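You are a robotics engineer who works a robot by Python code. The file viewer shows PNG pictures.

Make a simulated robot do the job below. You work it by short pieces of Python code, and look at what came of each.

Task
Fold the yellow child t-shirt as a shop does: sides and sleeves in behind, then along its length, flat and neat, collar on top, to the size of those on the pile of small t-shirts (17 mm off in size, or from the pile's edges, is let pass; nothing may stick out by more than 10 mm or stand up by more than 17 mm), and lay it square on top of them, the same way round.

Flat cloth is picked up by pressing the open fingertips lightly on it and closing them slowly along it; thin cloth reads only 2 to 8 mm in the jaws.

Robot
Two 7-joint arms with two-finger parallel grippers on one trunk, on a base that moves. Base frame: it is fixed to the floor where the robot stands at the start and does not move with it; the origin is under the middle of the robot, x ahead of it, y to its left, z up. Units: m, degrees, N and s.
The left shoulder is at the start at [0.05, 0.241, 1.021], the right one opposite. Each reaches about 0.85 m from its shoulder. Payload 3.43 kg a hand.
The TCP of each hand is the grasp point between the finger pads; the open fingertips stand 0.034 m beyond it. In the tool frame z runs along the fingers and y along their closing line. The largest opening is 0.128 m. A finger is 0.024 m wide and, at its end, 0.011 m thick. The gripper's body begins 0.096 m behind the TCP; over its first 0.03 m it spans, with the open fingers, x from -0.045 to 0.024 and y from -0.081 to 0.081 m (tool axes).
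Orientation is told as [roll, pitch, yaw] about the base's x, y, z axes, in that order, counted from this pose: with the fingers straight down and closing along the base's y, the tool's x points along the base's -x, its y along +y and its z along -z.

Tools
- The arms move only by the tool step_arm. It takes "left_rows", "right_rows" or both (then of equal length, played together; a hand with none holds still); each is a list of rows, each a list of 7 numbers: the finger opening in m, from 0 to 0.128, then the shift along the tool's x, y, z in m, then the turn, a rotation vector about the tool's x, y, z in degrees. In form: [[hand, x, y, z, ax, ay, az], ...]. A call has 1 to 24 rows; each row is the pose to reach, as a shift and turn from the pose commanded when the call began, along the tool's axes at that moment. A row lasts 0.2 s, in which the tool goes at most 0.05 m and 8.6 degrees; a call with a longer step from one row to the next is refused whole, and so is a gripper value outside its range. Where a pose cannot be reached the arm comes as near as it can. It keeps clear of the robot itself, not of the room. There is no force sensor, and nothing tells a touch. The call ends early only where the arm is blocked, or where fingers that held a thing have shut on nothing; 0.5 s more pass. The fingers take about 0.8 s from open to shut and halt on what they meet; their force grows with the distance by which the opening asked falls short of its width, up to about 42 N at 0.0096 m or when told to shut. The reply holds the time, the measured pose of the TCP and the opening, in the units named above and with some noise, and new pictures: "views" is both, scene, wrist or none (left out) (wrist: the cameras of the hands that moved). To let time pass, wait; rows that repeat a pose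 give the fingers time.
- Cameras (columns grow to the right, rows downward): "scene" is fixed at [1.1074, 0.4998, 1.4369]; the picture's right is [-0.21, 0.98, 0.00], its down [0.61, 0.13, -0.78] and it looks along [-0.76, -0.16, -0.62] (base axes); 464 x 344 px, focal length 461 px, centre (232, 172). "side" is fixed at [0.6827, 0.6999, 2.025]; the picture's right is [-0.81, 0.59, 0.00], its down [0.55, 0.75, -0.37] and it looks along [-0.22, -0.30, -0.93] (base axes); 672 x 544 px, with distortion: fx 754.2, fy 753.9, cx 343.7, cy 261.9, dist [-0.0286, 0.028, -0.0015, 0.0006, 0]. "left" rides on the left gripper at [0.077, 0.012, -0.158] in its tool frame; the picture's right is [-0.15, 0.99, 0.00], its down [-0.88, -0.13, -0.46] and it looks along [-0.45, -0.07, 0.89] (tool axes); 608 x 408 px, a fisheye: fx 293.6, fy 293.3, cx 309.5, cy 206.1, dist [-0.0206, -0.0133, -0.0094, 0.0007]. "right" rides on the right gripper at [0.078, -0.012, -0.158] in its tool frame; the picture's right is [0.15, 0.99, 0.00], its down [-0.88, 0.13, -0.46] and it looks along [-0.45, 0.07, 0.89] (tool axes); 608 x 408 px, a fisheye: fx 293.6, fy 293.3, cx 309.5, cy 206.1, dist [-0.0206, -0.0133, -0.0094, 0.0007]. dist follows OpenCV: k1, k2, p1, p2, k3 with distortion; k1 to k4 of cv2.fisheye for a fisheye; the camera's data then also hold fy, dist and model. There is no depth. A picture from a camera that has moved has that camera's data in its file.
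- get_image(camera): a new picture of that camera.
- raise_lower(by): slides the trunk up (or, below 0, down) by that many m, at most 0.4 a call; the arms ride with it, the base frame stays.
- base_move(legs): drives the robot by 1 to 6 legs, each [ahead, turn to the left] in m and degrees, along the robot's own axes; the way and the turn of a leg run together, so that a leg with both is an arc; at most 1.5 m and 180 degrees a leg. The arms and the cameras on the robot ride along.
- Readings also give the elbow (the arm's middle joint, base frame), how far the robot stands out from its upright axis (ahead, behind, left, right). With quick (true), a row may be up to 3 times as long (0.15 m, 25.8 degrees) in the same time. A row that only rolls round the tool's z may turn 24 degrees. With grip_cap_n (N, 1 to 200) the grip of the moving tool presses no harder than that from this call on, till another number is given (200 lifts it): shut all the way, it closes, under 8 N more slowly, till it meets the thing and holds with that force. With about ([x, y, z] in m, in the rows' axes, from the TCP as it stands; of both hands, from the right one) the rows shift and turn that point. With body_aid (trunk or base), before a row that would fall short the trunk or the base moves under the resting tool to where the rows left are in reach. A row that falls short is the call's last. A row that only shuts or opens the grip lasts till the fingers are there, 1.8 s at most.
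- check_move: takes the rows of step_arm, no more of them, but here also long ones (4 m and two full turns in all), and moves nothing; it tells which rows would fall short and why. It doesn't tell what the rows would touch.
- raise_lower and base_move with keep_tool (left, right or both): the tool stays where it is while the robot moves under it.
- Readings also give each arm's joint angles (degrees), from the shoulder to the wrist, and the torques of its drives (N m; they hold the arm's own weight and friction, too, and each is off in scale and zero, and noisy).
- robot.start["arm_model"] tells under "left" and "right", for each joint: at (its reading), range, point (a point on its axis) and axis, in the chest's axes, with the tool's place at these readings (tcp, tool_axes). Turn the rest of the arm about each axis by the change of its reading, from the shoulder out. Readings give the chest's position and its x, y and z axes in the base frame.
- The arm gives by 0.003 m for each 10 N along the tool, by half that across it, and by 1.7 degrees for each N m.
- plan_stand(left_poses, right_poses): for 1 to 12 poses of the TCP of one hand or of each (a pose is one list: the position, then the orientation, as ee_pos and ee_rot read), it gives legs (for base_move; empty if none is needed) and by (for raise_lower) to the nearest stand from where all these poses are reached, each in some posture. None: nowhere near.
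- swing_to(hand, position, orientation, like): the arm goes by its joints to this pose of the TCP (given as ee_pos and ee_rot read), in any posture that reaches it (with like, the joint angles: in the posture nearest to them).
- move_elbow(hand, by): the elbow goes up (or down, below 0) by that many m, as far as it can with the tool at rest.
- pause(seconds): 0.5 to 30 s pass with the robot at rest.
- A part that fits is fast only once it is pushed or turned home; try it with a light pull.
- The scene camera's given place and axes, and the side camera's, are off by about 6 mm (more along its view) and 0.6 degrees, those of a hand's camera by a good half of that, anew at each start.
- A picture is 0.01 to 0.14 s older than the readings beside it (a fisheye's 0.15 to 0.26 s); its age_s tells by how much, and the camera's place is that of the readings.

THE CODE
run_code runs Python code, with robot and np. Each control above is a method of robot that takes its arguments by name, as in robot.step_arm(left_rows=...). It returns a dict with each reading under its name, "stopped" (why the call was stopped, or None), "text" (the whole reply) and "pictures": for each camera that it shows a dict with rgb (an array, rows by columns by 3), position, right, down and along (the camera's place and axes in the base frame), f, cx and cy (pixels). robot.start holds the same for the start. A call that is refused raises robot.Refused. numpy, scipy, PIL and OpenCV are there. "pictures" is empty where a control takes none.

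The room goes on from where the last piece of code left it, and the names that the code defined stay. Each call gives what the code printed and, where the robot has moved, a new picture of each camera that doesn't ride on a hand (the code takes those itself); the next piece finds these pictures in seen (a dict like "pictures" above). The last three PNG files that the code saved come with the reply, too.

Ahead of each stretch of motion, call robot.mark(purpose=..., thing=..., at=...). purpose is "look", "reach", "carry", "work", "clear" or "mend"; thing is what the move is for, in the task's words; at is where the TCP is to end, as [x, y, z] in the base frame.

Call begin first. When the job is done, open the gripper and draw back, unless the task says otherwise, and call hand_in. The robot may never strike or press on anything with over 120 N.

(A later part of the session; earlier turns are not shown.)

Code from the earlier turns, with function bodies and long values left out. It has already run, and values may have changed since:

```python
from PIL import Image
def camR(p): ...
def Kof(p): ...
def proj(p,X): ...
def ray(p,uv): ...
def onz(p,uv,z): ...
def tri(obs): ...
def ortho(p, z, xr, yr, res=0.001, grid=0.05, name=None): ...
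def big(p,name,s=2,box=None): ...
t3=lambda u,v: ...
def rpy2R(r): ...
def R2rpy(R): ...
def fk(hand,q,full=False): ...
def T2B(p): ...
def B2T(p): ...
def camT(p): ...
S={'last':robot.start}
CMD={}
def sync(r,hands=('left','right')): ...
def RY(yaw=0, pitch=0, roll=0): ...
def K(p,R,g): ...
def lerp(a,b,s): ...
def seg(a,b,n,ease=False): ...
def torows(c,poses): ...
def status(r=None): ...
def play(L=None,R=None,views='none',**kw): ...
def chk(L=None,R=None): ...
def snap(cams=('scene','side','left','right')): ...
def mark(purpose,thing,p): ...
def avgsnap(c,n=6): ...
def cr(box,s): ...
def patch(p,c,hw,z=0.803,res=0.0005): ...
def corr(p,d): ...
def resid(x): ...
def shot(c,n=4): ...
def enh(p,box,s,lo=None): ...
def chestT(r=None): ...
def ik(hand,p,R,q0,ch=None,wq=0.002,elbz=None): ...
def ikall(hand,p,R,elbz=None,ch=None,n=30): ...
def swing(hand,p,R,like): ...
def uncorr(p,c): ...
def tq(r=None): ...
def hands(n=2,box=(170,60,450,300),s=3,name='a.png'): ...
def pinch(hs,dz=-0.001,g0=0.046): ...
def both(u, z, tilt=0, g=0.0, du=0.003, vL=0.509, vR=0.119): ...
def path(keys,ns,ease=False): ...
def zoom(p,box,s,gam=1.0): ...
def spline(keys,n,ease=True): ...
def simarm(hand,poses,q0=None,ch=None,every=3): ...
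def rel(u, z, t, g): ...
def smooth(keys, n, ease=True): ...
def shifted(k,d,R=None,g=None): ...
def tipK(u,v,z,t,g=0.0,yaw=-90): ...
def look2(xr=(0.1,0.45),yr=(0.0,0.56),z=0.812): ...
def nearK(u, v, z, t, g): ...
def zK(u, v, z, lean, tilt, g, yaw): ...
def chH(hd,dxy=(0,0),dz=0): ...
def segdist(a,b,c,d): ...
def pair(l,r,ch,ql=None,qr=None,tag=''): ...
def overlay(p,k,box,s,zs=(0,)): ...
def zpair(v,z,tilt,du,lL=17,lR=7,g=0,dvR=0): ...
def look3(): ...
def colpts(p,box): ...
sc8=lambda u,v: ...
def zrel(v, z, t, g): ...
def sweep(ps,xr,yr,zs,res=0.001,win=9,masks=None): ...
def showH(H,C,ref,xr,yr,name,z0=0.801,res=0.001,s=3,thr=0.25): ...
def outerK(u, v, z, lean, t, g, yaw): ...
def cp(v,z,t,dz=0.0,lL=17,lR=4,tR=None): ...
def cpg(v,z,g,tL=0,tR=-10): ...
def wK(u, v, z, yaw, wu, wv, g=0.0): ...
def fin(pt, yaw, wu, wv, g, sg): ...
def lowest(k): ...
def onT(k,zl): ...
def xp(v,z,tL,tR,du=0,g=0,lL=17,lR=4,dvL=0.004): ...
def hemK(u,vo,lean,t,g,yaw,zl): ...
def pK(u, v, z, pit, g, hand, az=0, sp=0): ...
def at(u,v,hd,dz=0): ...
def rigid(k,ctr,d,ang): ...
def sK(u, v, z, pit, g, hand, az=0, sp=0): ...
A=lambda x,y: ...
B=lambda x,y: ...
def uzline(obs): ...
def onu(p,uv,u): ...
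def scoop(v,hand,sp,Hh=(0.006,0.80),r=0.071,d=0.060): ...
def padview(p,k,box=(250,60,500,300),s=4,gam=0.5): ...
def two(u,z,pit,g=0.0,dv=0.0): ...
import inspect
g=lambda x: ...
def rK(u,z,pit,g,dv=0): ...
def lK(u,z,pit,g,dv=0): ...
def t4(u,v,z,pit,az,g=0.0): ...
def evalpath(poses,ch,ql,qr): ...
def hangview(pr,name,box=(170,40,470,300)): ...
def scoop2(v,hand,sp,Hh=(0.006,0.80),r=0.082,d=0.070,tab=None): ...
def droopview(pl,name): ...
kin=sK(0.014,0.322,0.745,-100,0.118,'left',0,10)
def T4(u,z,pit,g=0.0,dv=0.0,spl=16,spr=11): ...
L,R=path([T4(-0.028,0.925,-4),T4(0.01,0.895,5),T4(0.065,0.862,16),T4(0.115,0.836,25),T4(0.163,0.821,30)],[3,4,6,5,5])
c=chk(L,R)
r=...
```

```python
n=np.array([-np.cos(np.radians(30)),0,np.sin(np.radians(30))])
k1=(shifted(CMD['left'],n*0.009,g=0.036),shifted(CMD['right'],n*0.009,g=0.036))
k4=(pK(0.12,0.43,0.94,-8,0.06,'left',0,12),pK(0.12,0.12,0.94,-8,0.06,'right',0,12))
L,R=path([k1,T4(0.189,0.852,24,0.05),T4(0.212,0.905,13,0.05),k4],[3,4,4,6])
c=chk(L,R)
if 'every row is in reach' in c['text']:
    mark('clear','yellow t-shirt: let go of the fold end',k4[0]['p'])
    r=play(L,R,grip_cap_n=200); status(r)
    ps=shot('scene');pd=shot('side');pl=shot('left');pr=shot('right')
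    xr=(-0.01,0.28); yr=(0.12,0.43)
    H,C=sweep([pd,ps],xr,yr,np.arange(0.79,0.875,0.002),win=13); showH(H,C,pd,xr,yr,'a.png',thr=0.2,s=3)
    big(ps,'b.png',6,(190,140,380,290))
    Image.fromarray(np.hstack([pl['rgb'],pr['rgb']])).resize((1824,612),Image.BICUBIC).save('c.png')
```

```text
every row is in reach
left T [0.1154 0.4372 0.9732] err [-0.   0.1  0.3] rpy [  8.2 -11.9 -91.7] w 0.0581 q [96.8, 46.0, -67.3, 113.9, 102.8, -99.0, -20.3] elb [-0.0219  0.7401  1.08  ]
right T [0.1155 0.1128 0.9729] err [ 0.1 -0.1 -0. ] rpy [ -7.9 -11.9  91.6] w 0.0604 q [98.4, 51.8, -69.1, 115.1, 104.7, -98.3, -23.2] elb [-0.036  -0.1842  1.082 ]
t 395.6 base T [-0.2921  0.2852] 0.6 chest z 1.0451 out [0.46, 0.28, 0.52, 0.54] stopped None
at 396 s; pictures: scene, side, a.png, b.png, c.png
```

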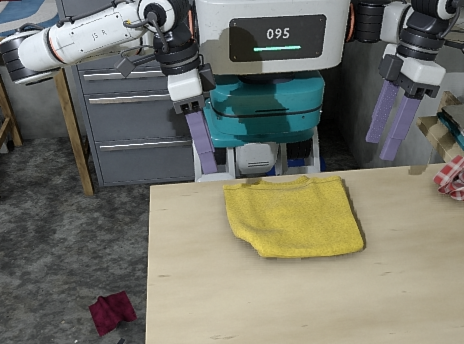

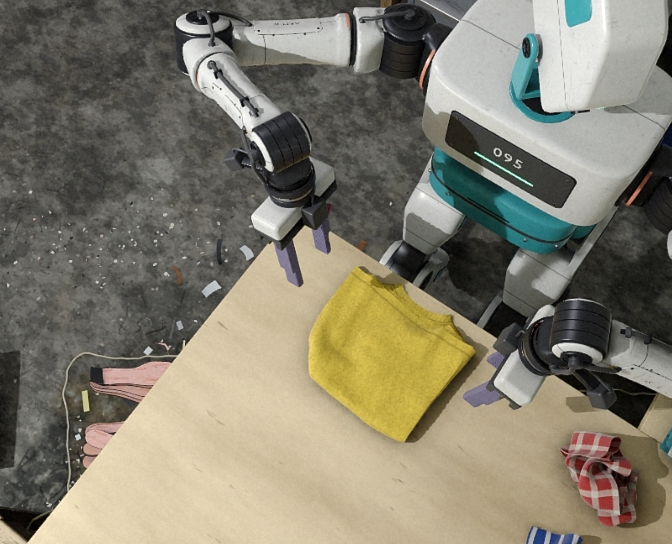

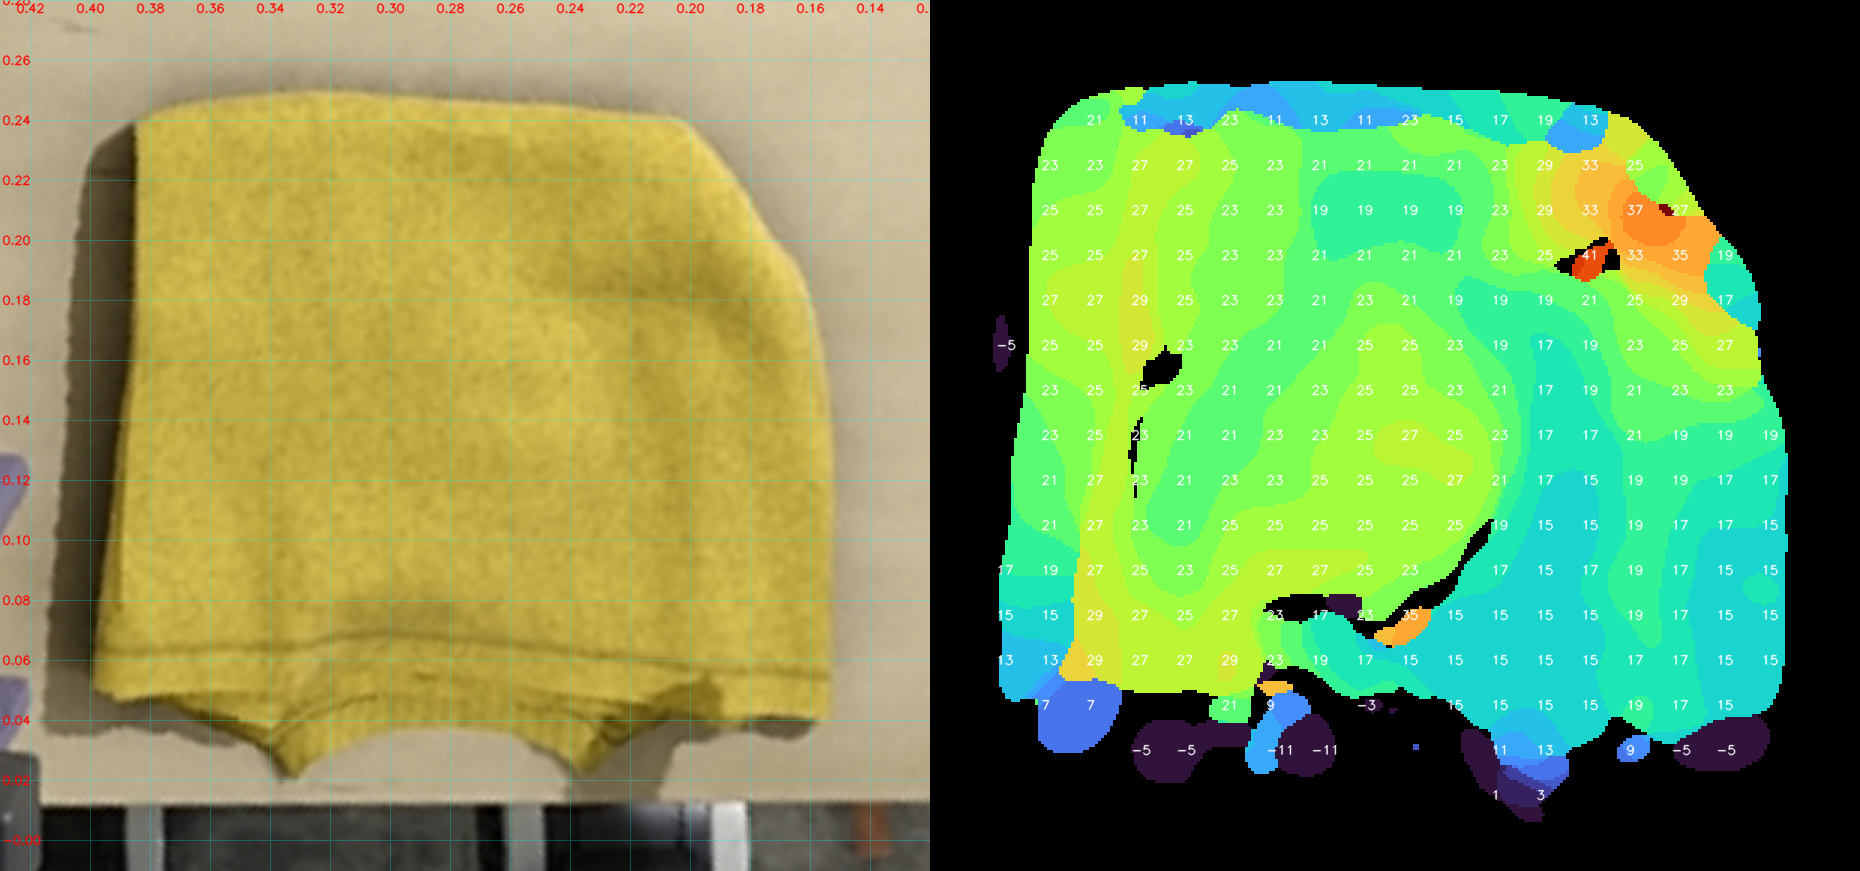

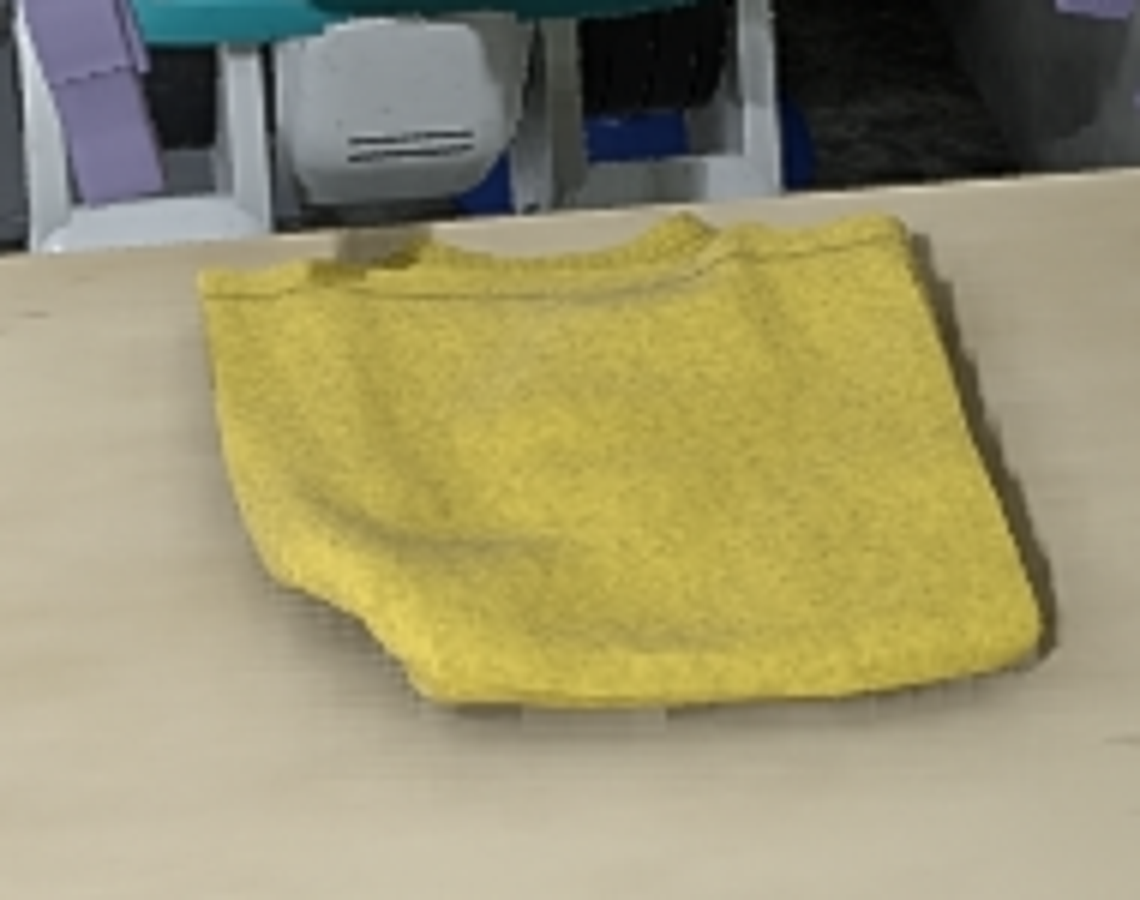

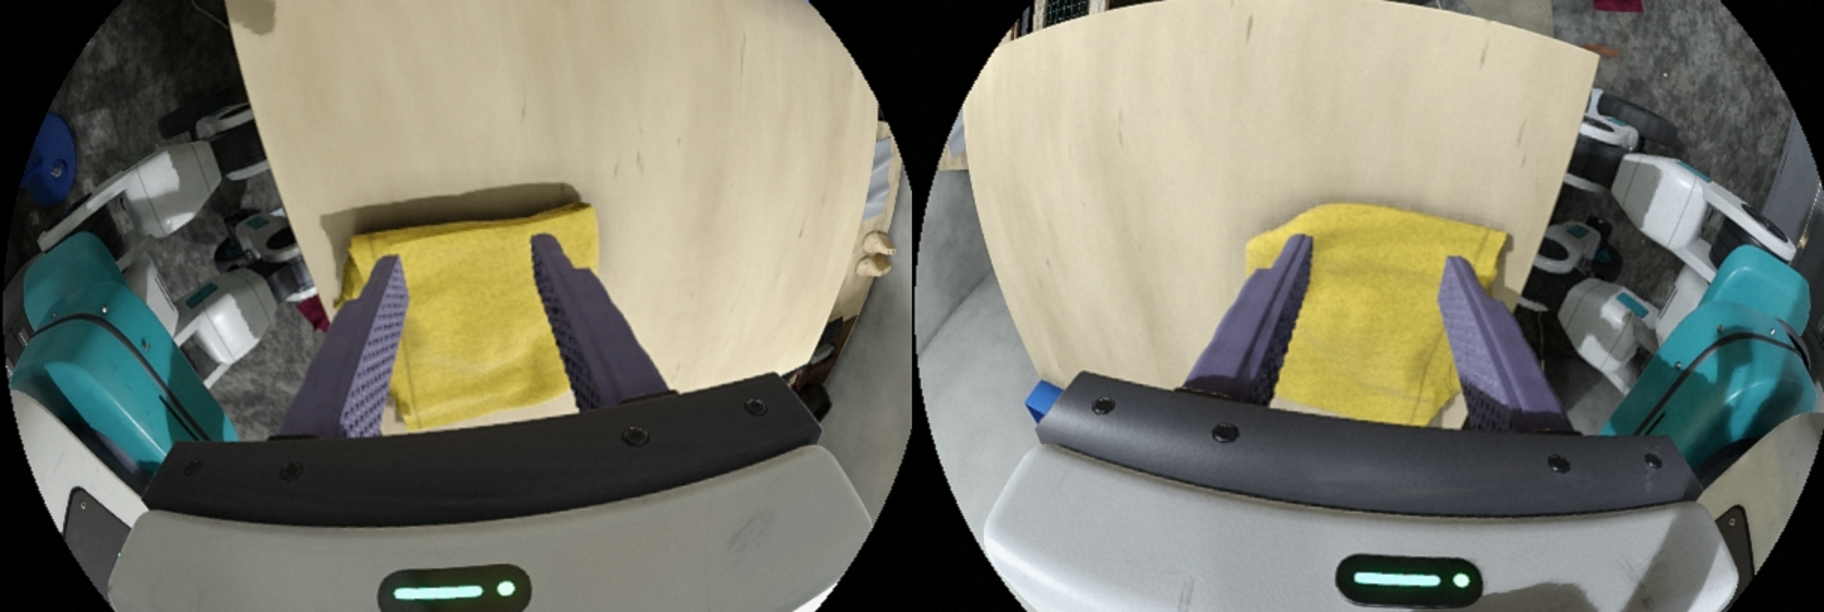

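```python
import linecache
fn=inspect.getsourcefile(T4) or T4.__code__.co_filename; print(fn)
keys=[k for k in linecache.cache if k[:5]==fn[:5]]
print(len(keys),keys[:3],keys[-3:])
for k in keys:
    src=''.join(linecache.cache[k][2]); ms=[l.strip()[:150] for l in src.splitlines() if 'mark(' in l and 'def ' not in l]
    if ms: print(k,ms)
```

```text
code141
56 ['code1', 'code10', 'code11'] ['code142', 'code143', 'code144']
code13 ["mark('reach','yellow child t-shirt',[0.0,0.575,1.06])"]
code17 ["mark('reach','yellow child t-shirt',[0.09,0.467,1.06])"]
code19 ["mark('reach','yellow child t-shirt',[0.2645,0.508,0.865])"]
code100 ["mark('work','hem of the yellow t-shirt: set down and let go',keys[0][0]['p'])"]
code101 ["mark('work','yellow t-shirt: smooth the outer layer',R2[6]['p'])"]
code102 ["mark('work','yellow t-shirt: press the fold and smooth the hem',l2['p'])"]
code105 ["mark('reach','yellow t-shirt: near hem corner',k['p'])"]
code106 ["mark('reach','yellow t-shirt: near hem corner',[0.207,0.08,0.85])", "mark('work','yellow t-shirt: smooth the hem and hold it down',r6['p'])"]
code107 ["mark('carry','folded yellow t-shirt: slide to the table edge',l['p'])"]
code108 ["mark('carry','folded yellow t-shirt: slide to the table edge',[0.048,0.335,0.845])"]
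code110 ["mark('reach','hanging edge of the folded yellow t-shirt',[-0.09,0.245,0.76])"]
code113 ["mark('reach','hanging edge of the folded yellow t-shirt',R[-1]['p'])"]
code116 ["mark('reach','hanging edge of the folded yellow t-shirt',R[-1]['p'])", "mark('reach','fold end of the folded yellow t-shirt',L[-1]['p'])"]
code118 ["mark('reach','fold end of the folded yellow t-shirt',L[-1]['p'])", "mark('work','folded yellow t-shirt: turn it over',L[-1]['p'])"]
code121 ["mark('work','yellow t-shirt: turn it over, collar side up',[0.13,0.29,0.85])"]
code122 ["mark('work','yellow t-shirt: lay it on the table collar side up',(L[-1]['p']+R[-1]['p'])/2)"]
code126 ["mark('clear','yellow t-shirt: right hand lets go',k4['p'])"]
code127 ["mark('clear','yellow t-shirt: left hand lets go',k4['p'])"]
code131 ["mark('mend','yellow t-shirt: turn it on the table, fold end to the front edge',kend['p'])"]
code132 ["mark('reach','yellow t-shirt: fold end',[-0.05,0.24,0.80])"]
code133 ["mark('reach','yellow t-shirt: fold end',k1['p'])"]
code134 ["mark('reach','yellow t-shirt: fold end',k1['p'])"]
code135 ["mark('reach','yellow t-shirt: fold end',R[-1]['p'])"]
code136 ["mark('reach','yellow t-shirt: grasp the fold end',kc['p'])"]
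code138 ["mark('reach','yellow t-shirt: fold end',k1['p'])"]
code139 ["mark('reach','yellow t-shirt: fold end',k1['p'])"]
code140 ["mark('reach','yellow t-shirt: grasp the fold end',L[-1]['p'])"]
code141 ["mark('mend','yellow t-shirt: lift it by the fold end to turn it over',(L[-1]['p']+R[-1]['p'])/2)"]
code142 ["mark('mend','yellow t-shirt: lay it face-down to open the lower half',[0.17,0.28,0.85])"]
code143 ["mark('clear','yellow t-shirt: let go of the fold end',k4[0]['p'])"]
at 396 s; pictures: none, as the robot has not moved
```

```python
a=ortho(pd,0.818,(0.0,0.12),(0.32,0.44),res=0.0002,grid=0.02); b=ortho(pl,0.818,(0.0,0.12),(0.32,0.44),res=0.0002,grid=0.02); c_=ortho(ps,0.818,(0.0,0.12),(0.32,0.44),res=0.0002,grid=0.02)
a2=ortho(pd,0.815,(0.0,0.12),(0.12,0.24),res=0.0002,grid=0.02); b2=ortho(pr,0.815,(0.0,0.12),(0.12,0.24),res=0.0002,grid=0.02); c2=ortho(ps,0.815,(0.0,0.12),(0.12,0.24),res=0.0002,grid=0.02)
Image.fromarray(g(np.vstack([np.hstack([a,b,c_]),np.hstack([a2,b2,c2])]))).save('a.png')
Image.fromarray(zoom(pl,(210,125,410,295),8,0.7)).save('b.png')
```

```text
at 396 s; pictures: a.png, b.png
```

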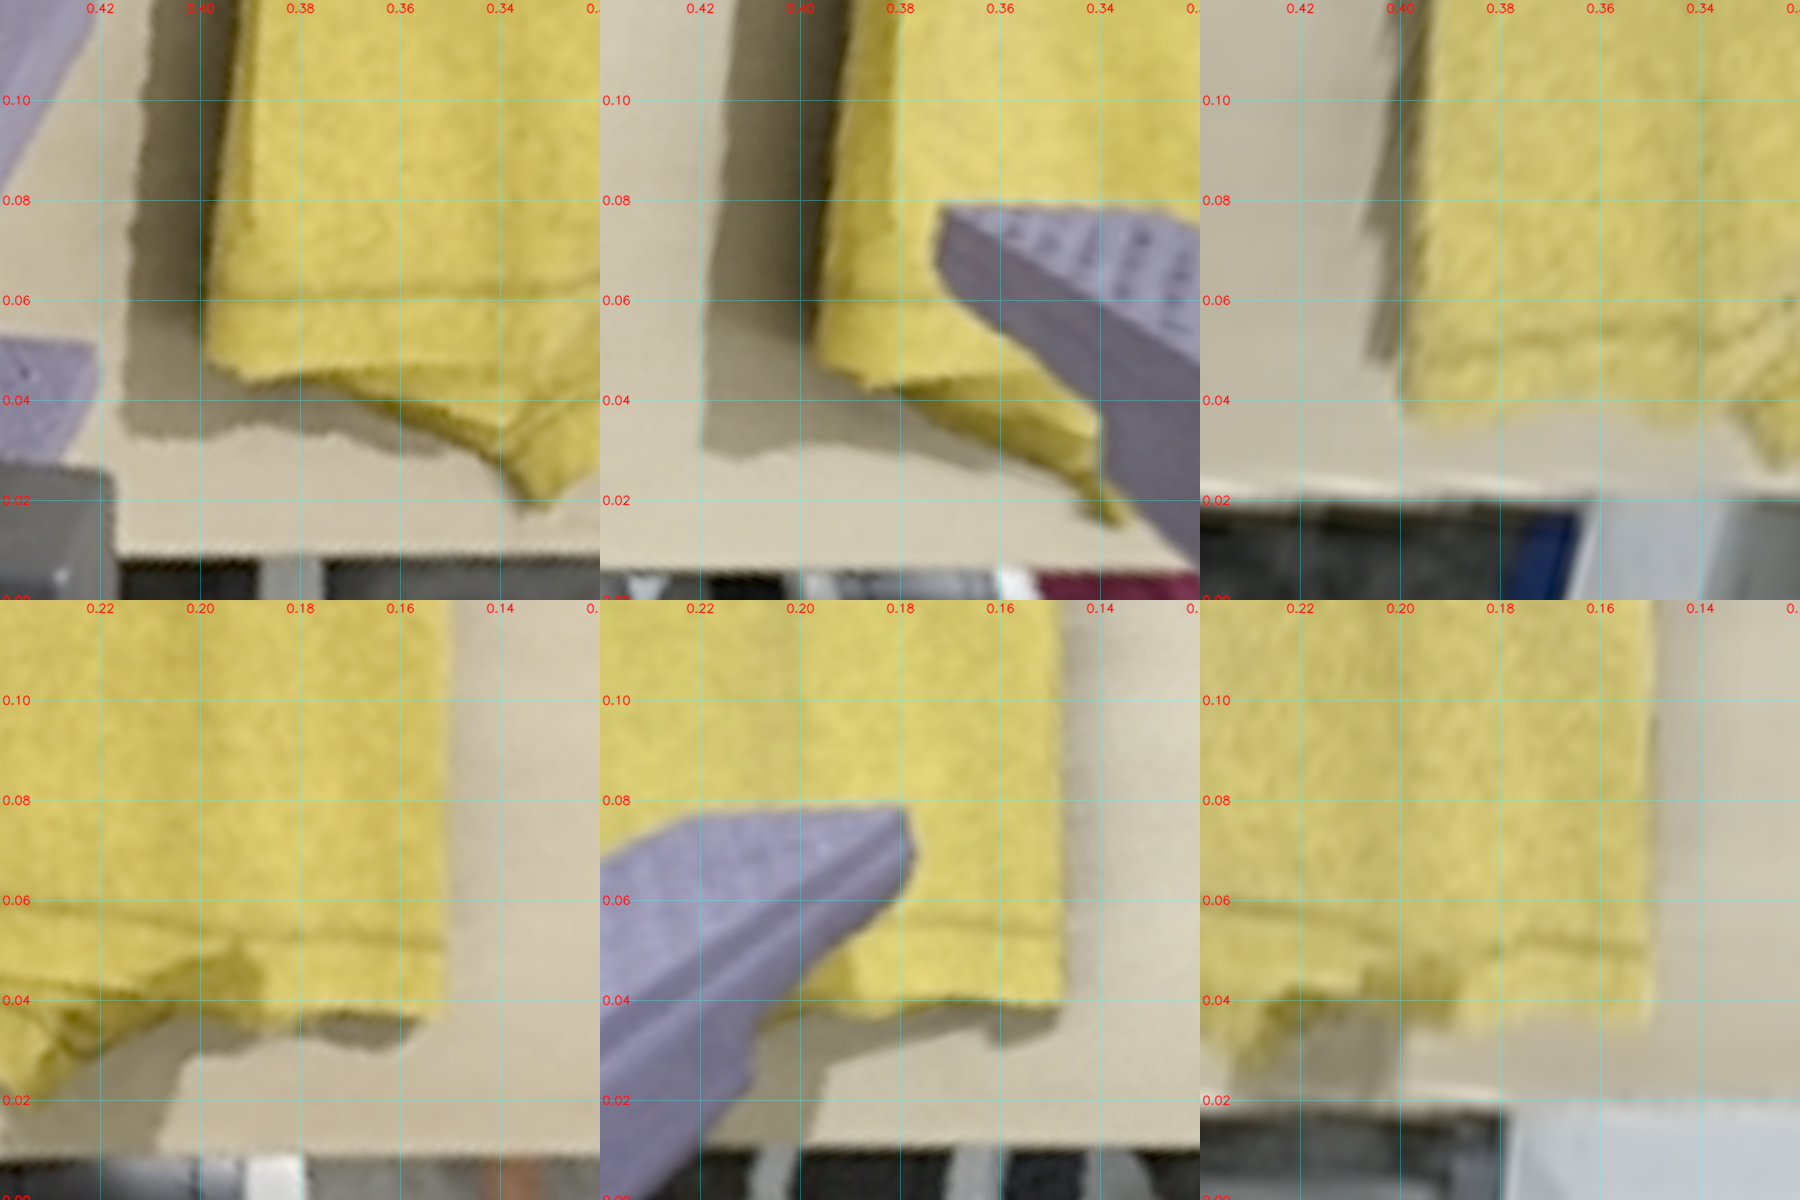

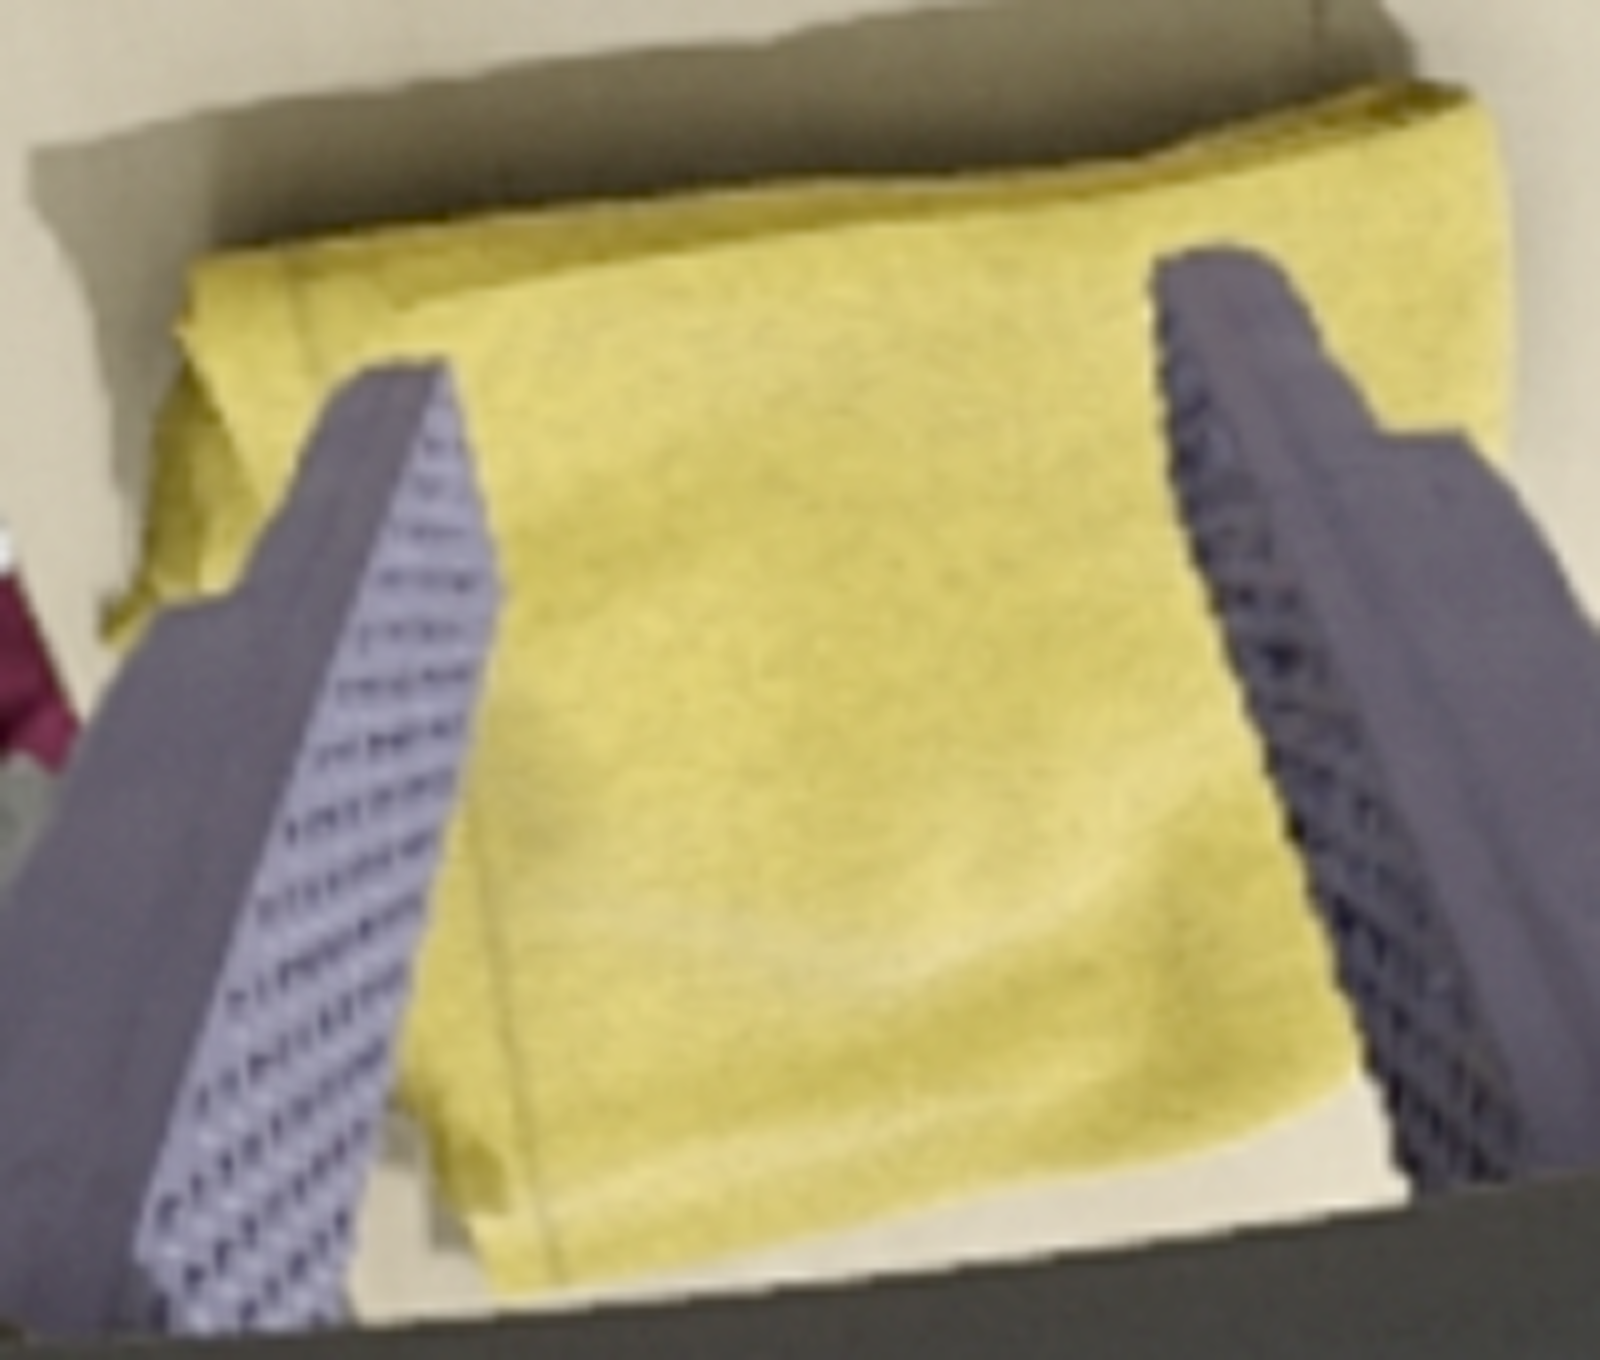

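```python
S5=np.linspace(0,1,5)[1:]
def pin_(hand,uo,v,g_,wu=-10,zl=0.802):
    # inner edge of the near finger at uo
    return onT(fin((uo,v,0.805),-90 if hand=='left' else 90,wu,0,g_,-1 if hand=='left' else 1),zl)
l0=pin_('left',0.034,0.392,0.042); r0=pin_('right',0.025,0.165,0.042)
ls=[pin_('left',0.034+0.028*s,0.392,0.042-0.032*s,-10+2*s) for s in S5]; rs=[pin_('right',0.025+0.028*s,0.165,0.042-0.032*s,-10+2*s) for s in S5]
L,R=path([(shifted(l0,[-0.004,0,0.05]),shifted(r0,[-0.004,0,0.05])),(l0,r0)],[5,4],True); L+=ls; R+=rs
print(L[-1]['p'],l0['p']+l0['R']@[0,0.021,0.034],l0['p']+l0['R']@[0,-0.021,0.034],r0['p']+r0['R']@[0,0.021,0.034])
lc=dict(ls[-1],g=0.0); rc=dict(rs[-1],g=0.0)
lu=wK(0.082,0.390,0.855,-90,-8,0); ru=wK(0.073,0.168,0.855,90,-8,0)
c=chk(L+[lc]+seg(lc,lu,3),R+[rc]+seg(rc,ru,3))
if 'every row is in reach' in c['text']:
    mark('mend','yellow t-shirt: pinch the hem corners to open the lower half',lc['p'])
    r=play(L,R,grip_cap_n=200); r=play([lc],[rc],grip_cap_n=12); status()
    r=play(seg(lc,lu,4,True),seg(rc,ru,4,True)); status()
    ps=shot('scene');pd=shot('side');pl=shot('left');pr=shot('right')
    big(ps,'b.png',6,(190,110,380,290))
    Image.fromarray(np.hstack([pl['rgb'],pr['rgb']])).resize((1824,612),Image.BICUBIC).save('c.png')
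```

```text
[0.0622 0.392  0.8379] [0.0754 0.392  0.8112] [0.034  0.392  0.8039] [0.025  0.165  0.8039]
every row is in reach
left T [0.0621 0.3922 0.8387] err [-0.1  0.2  0.8] rpy [  8.1   0.  -90.2] w 0.004 q [90.2, 35.0, -84.1, 127.1, 85.6, -94.9, 0.9] elb [0.0187 0.6915 1.046 ]
right T [0.0529 0.1647 0.8381] err [-0.3 -0.3  0.2] rpy [-8.2  0.  89.9] w 0.0036 q [91.2, 39.8, -85.0, 131.4, 86.3, -94.0, 1.8] elb [ 0.0114 -0.1348  1.051 ]
t 400.6 base T [-0.2921  0.2852] 0.6 chest z 1.0435 out [0.41, 0.28, 0.46, 0.48] stopped None
left T [0.0773 0.39   0.8886] err [ 0.1 -0.  -0.1] rpy [  8.1   0.  -90.2] w 0.004 q [94.9, 33.6, -79.4, 122.2, 92.5, -98.8, -2.2] elb [0.0209 0.6855 1.071 ]
right T [0.0683 0.1682 0.8882] err [ 0.1  0.2 -0.5] rpy [-8.1  0.  90. ] w 0.0033 q [96.6, 38.3, -80.6, 126.2, 94.1, -97.6, -1.3] elb [ 0.0146 -0.1285  1.078 ]
t 402.0 base T [-0.2921  0.2852] 0.6 chest z 1.0448 out [0.42, 0.28, 0.46, 0.48] stopped None
at 402 s; pictures: scene, side, b.png, c.png
```

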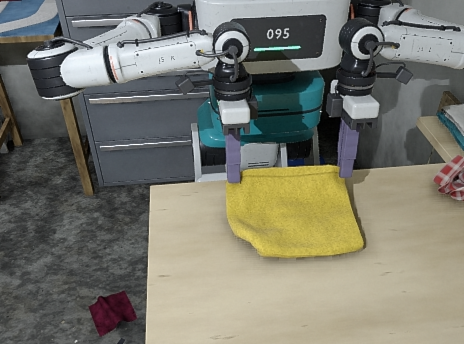

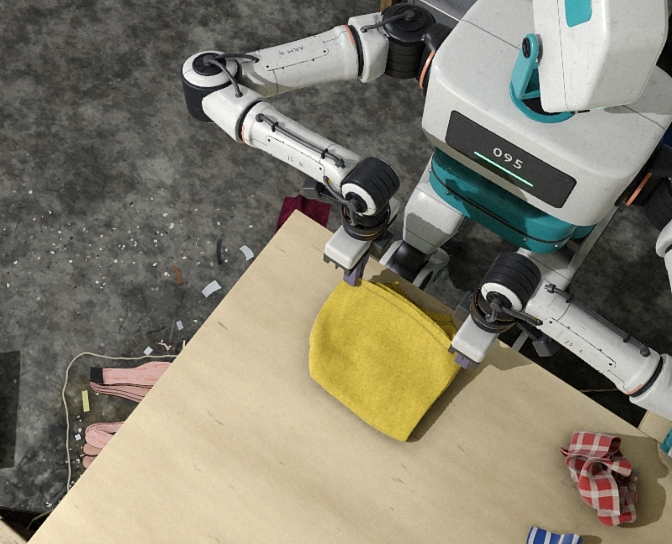

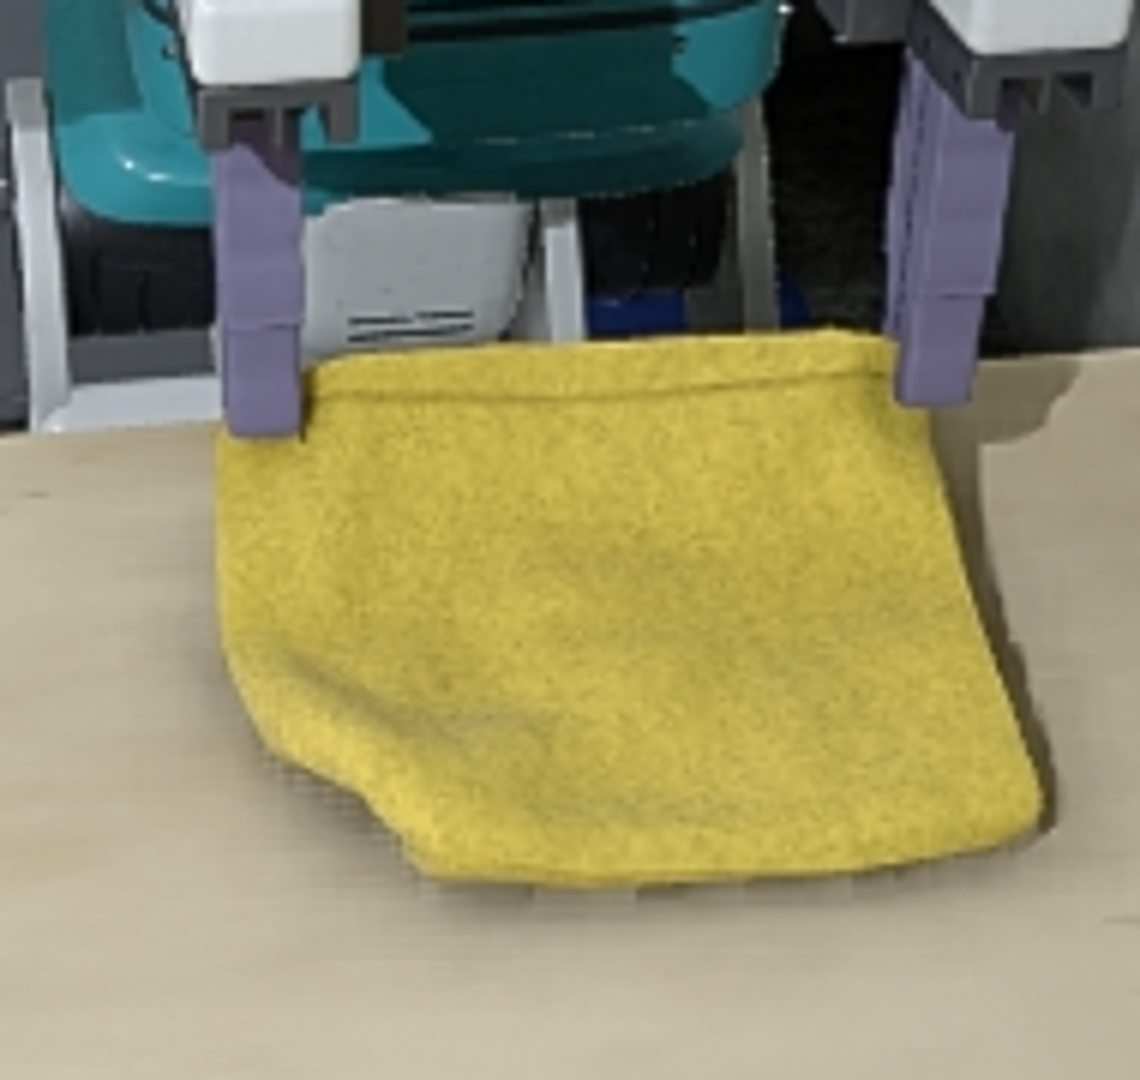

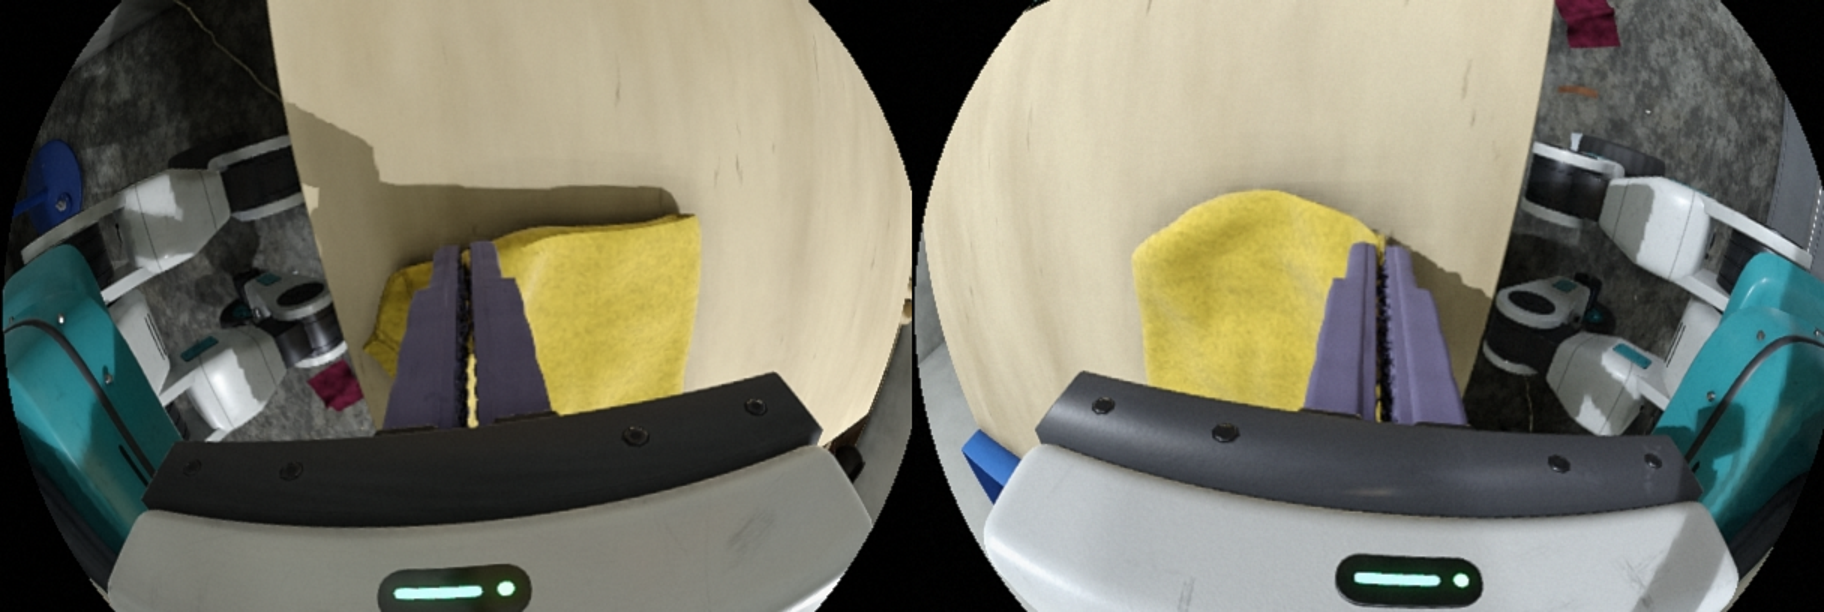

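```python
def HP(u,z,wu,g=0.0,dv=0.0,du=0.004): return wK(u+du,0.390+dv,z,-90,wu,0,g),wK(u-du,0.168+dv,z,90,wu,0,g)
L,R=path([HP(0.135,0.93,-10),HP(0.235,0.98,-14,dv=-0.002),HP(0.335,0.945,-22,dv=-0.004),HP(0.40,0.875,-29,dv=-0.006),HP(0.438,0.826,-33,dv=-0.007)],[3,4,4,4,4])
c=chk(L,R)
if 'every row is in reach' in c['text']:
    mark('mend','yellow t-shirt: lay the lower half open',(L[-1]['p']+R[-1]['p'])/2)
    r=play(L,R); status()
    ps=shot('scene');pd=shot('side');pl=shot('left');pr=shot('right')
    a=ortho(pd,0.812,(-0.01,0.50),(0.08,0.48),res=0.0005); b=ortho(ps,0.812,(-0.01,0.50),(0.08,0.48),res=0.0005)
    Image.fromarray(g(np.hstack([a,b]))).save('a.png')
    Image.fromarray(np.hstack([pl['rgb'],pr['rgb']])).resize((1824,612),Image.BICUBIC).save('c.png')
```

```text
every row is in reach
left T [0.4237 0.3826 0.8542] err [ 0.3 -0.4 -0.3] rpy [ 33.1   0.1 -90.2] w 0.0036 q [90.4, 11.4, -89.1, 54.9, 66.0, -67.4, -42.6] elb [0.0618 0.5724 1.047 ]
right T [0.4154 0.1617 0.8545] err [-0.1  0.7 -0. ] rpy [-33.    0.1  90.1] w 0.0033 q [90.3, 19.2, -89.0, 63.2, 65.4, -68.3, -41.0] elb [ 0.059  -0.0347  1.046 ]
t 406.5 base T [-0.2921  0.2852] 0.6 chest z 1.044 out [0.75, 0.28, 0.35, 0.39] stopped None
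at 406 s; pictures: scene, side, a.png, c.png
```

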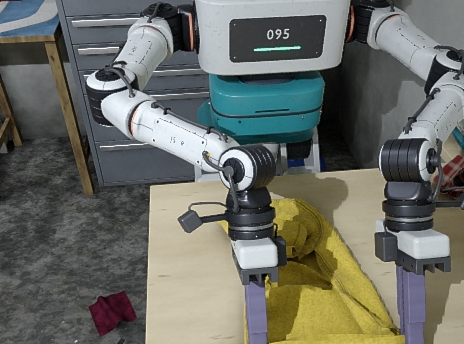

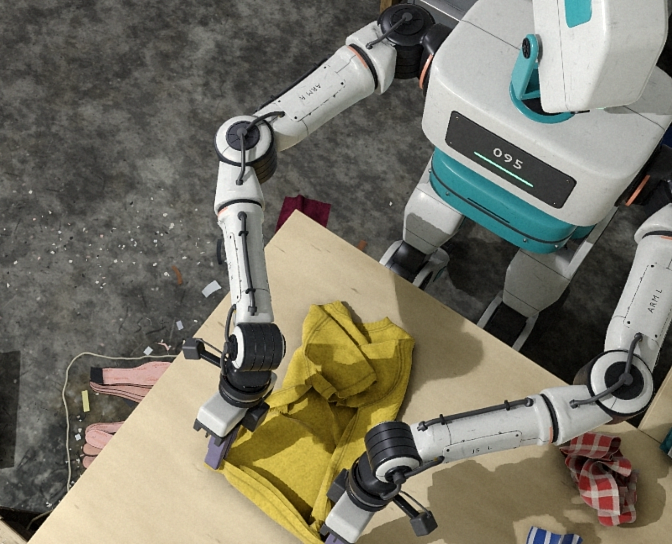

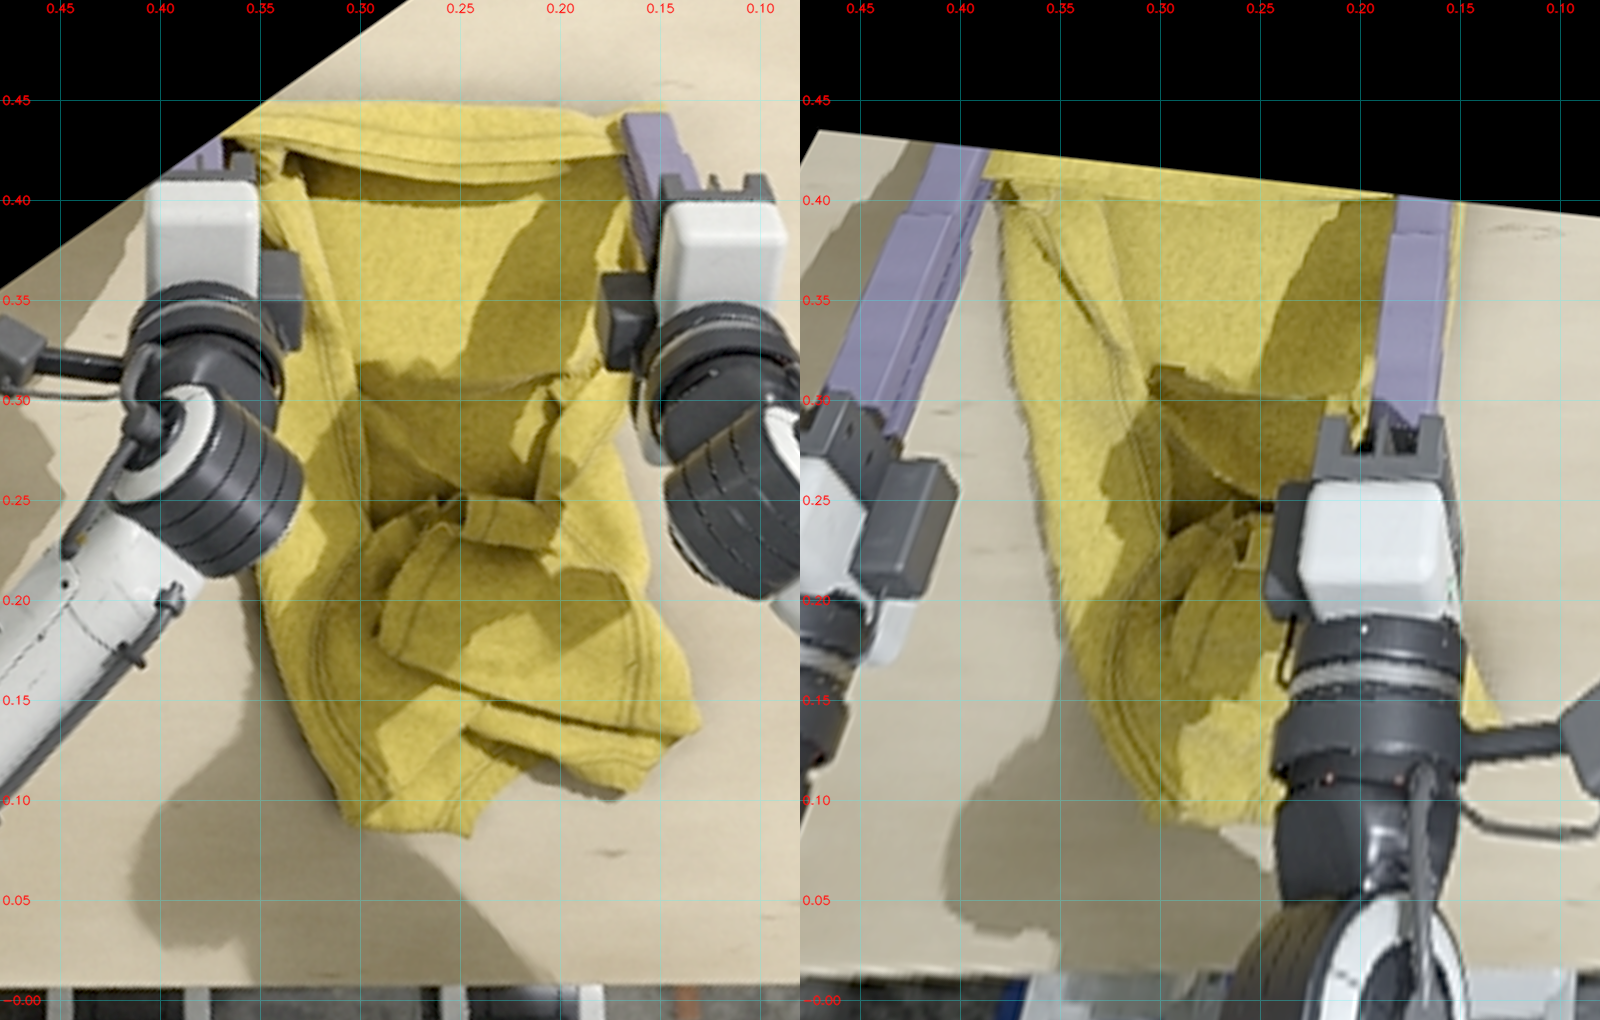

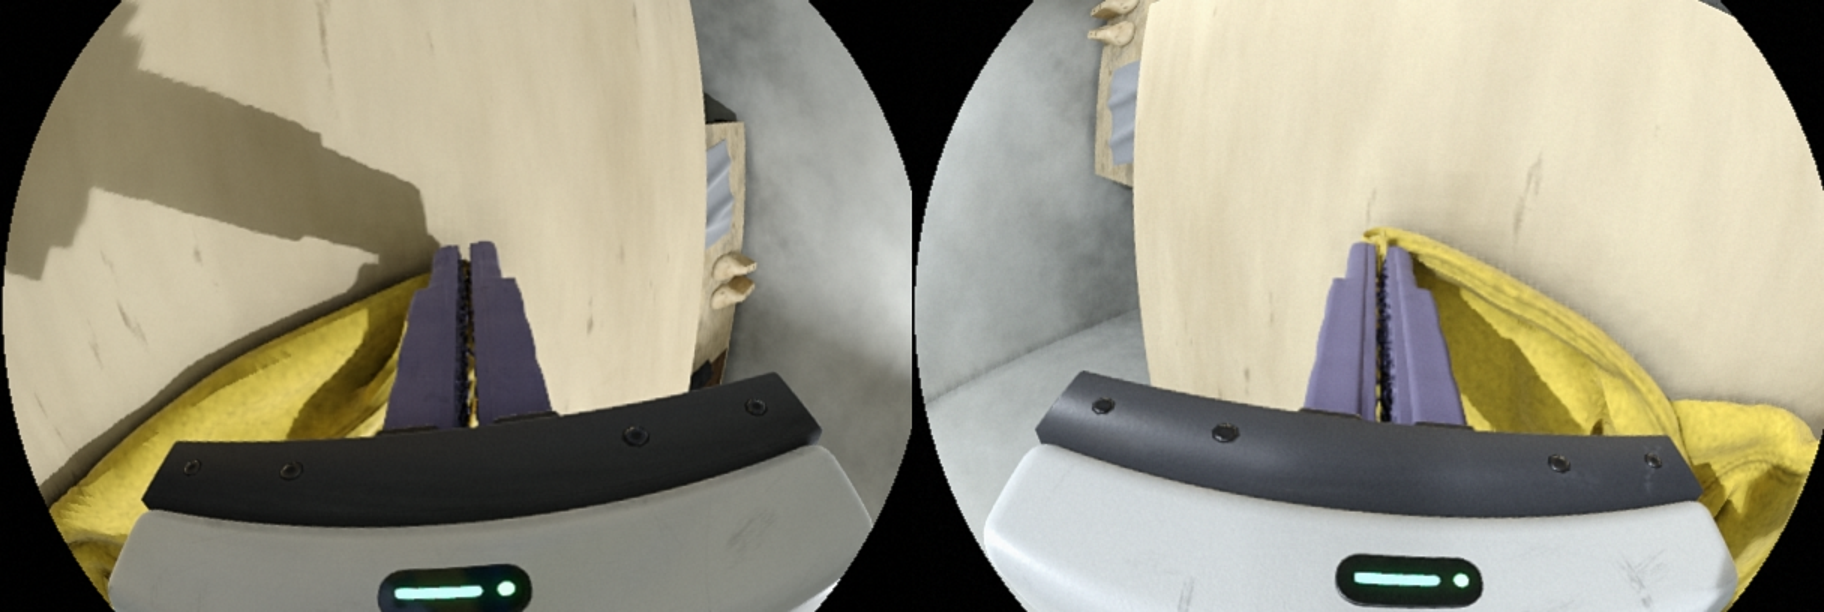

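```python
k0=CMD['left']
ka=wK(0.442,0.383,0.818,-90,-30,0,0.0); kb=wK(0.443,0.383,0.822,-90,-28,0,0.026); kc=wK(0.43,0.385,0.875,-88,-24,0,0.04)
kd=wK(0.20,0.275,0.90,12,-6,12,0.128)
L=seg(k0,ka,1)+seg(ka,kb,3)+seg(kb,kc,3)+seg(kc,kd,14,True)
c=chk(L); simarm('left',L)
if 'every row is in reach' in c['text']:
    mark('mend','yellow t-shirt: draw the collar half straight',kd['p'])
    r=play(L,grip_cap_n=200); status()
    ps=shot('scene');pd=shot('side');pl=shot('left');pr=shot('right')
    a=ortho(pd,0.812,(-0.01,0.50),(0.08,0.48),res=0.0005); b=ortho(pl,0.812,(-0.01,0.50),(0.08,0.48),res=0.0005)
    Image.fromarray(g(np.hstack([a,b]))).save('a.png')
    Image.fromarray(np.hstack([pl['rgb'],pr['rgb']])).resize((1824,612),Image.BICUBIC).save('c.png')
```

```text
every row is in reach
left 0 [0.425 0.383 0.847] [ 90.   9. -88.  49.  69. -69. -47.] 0.0 elb [0.06 0.56 1.04] wr [0.31 0.38 1.05]
left 3 [0.427 0.383 0.852] [ 91.   7. -87.  44.  71. -70. -50.] 0.0 elb [0.06 0.55 1.05] wr [0.32 0.38 1.06]
left 6 [0.416 0.385 0.906] [ 96.   4. -84.  39.  75. -79. -54.] 0.0 elb [0.06 0.53 1.08] wr [0.32 0.39 1.12]
left 9 [0.381 0.368 0.91 ] [ 97.   6. -83.  47.  76. -85. -31.] 0.0 elb [0.06 0.54 1.08] wr [0.3  0.37 1.13]
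left 12 [0.326 0.343 0.917] [ 97.   8. -81.  57.  80. -92.   1.] 0.0 elb [0.06 0.55 1.08] wr [0.27 0.35 1.15]
left 15 [0.267 0.315 0.924] [ 95.  11. -76.  69.  85. -97.  37.] 0.0 elb [0.06 0.57 1.08] wr [0.23 0.33 1.16]
left 18 [0.218 0.292 0.93 ] [ 93.  14. -73.  80.  88. -97.  68.] 0.0 elb [0.06 0.58 1.07] wr [0.19 0.33 1.16]
left 20 [0.196 0.282 0.933] [ 93.  15. -72.  85.  89. -96.  82.] 0.0 elb [0.06 0.59 1.06] wr [0.17 0.33 1.16]
Traceback (most recent call last):
  File "code150", line 8, in <module>
    r=play(L,grip_cap_n=200); status()
  File "code7", line 42, in play
    r=robot.step_arm(**a,views=views if i+sz>=n else 'none',**kw); S['last']=r
Refused: row 12 steps farther than a row can; nothing moved
at 406 s; pictures: scene, side
```

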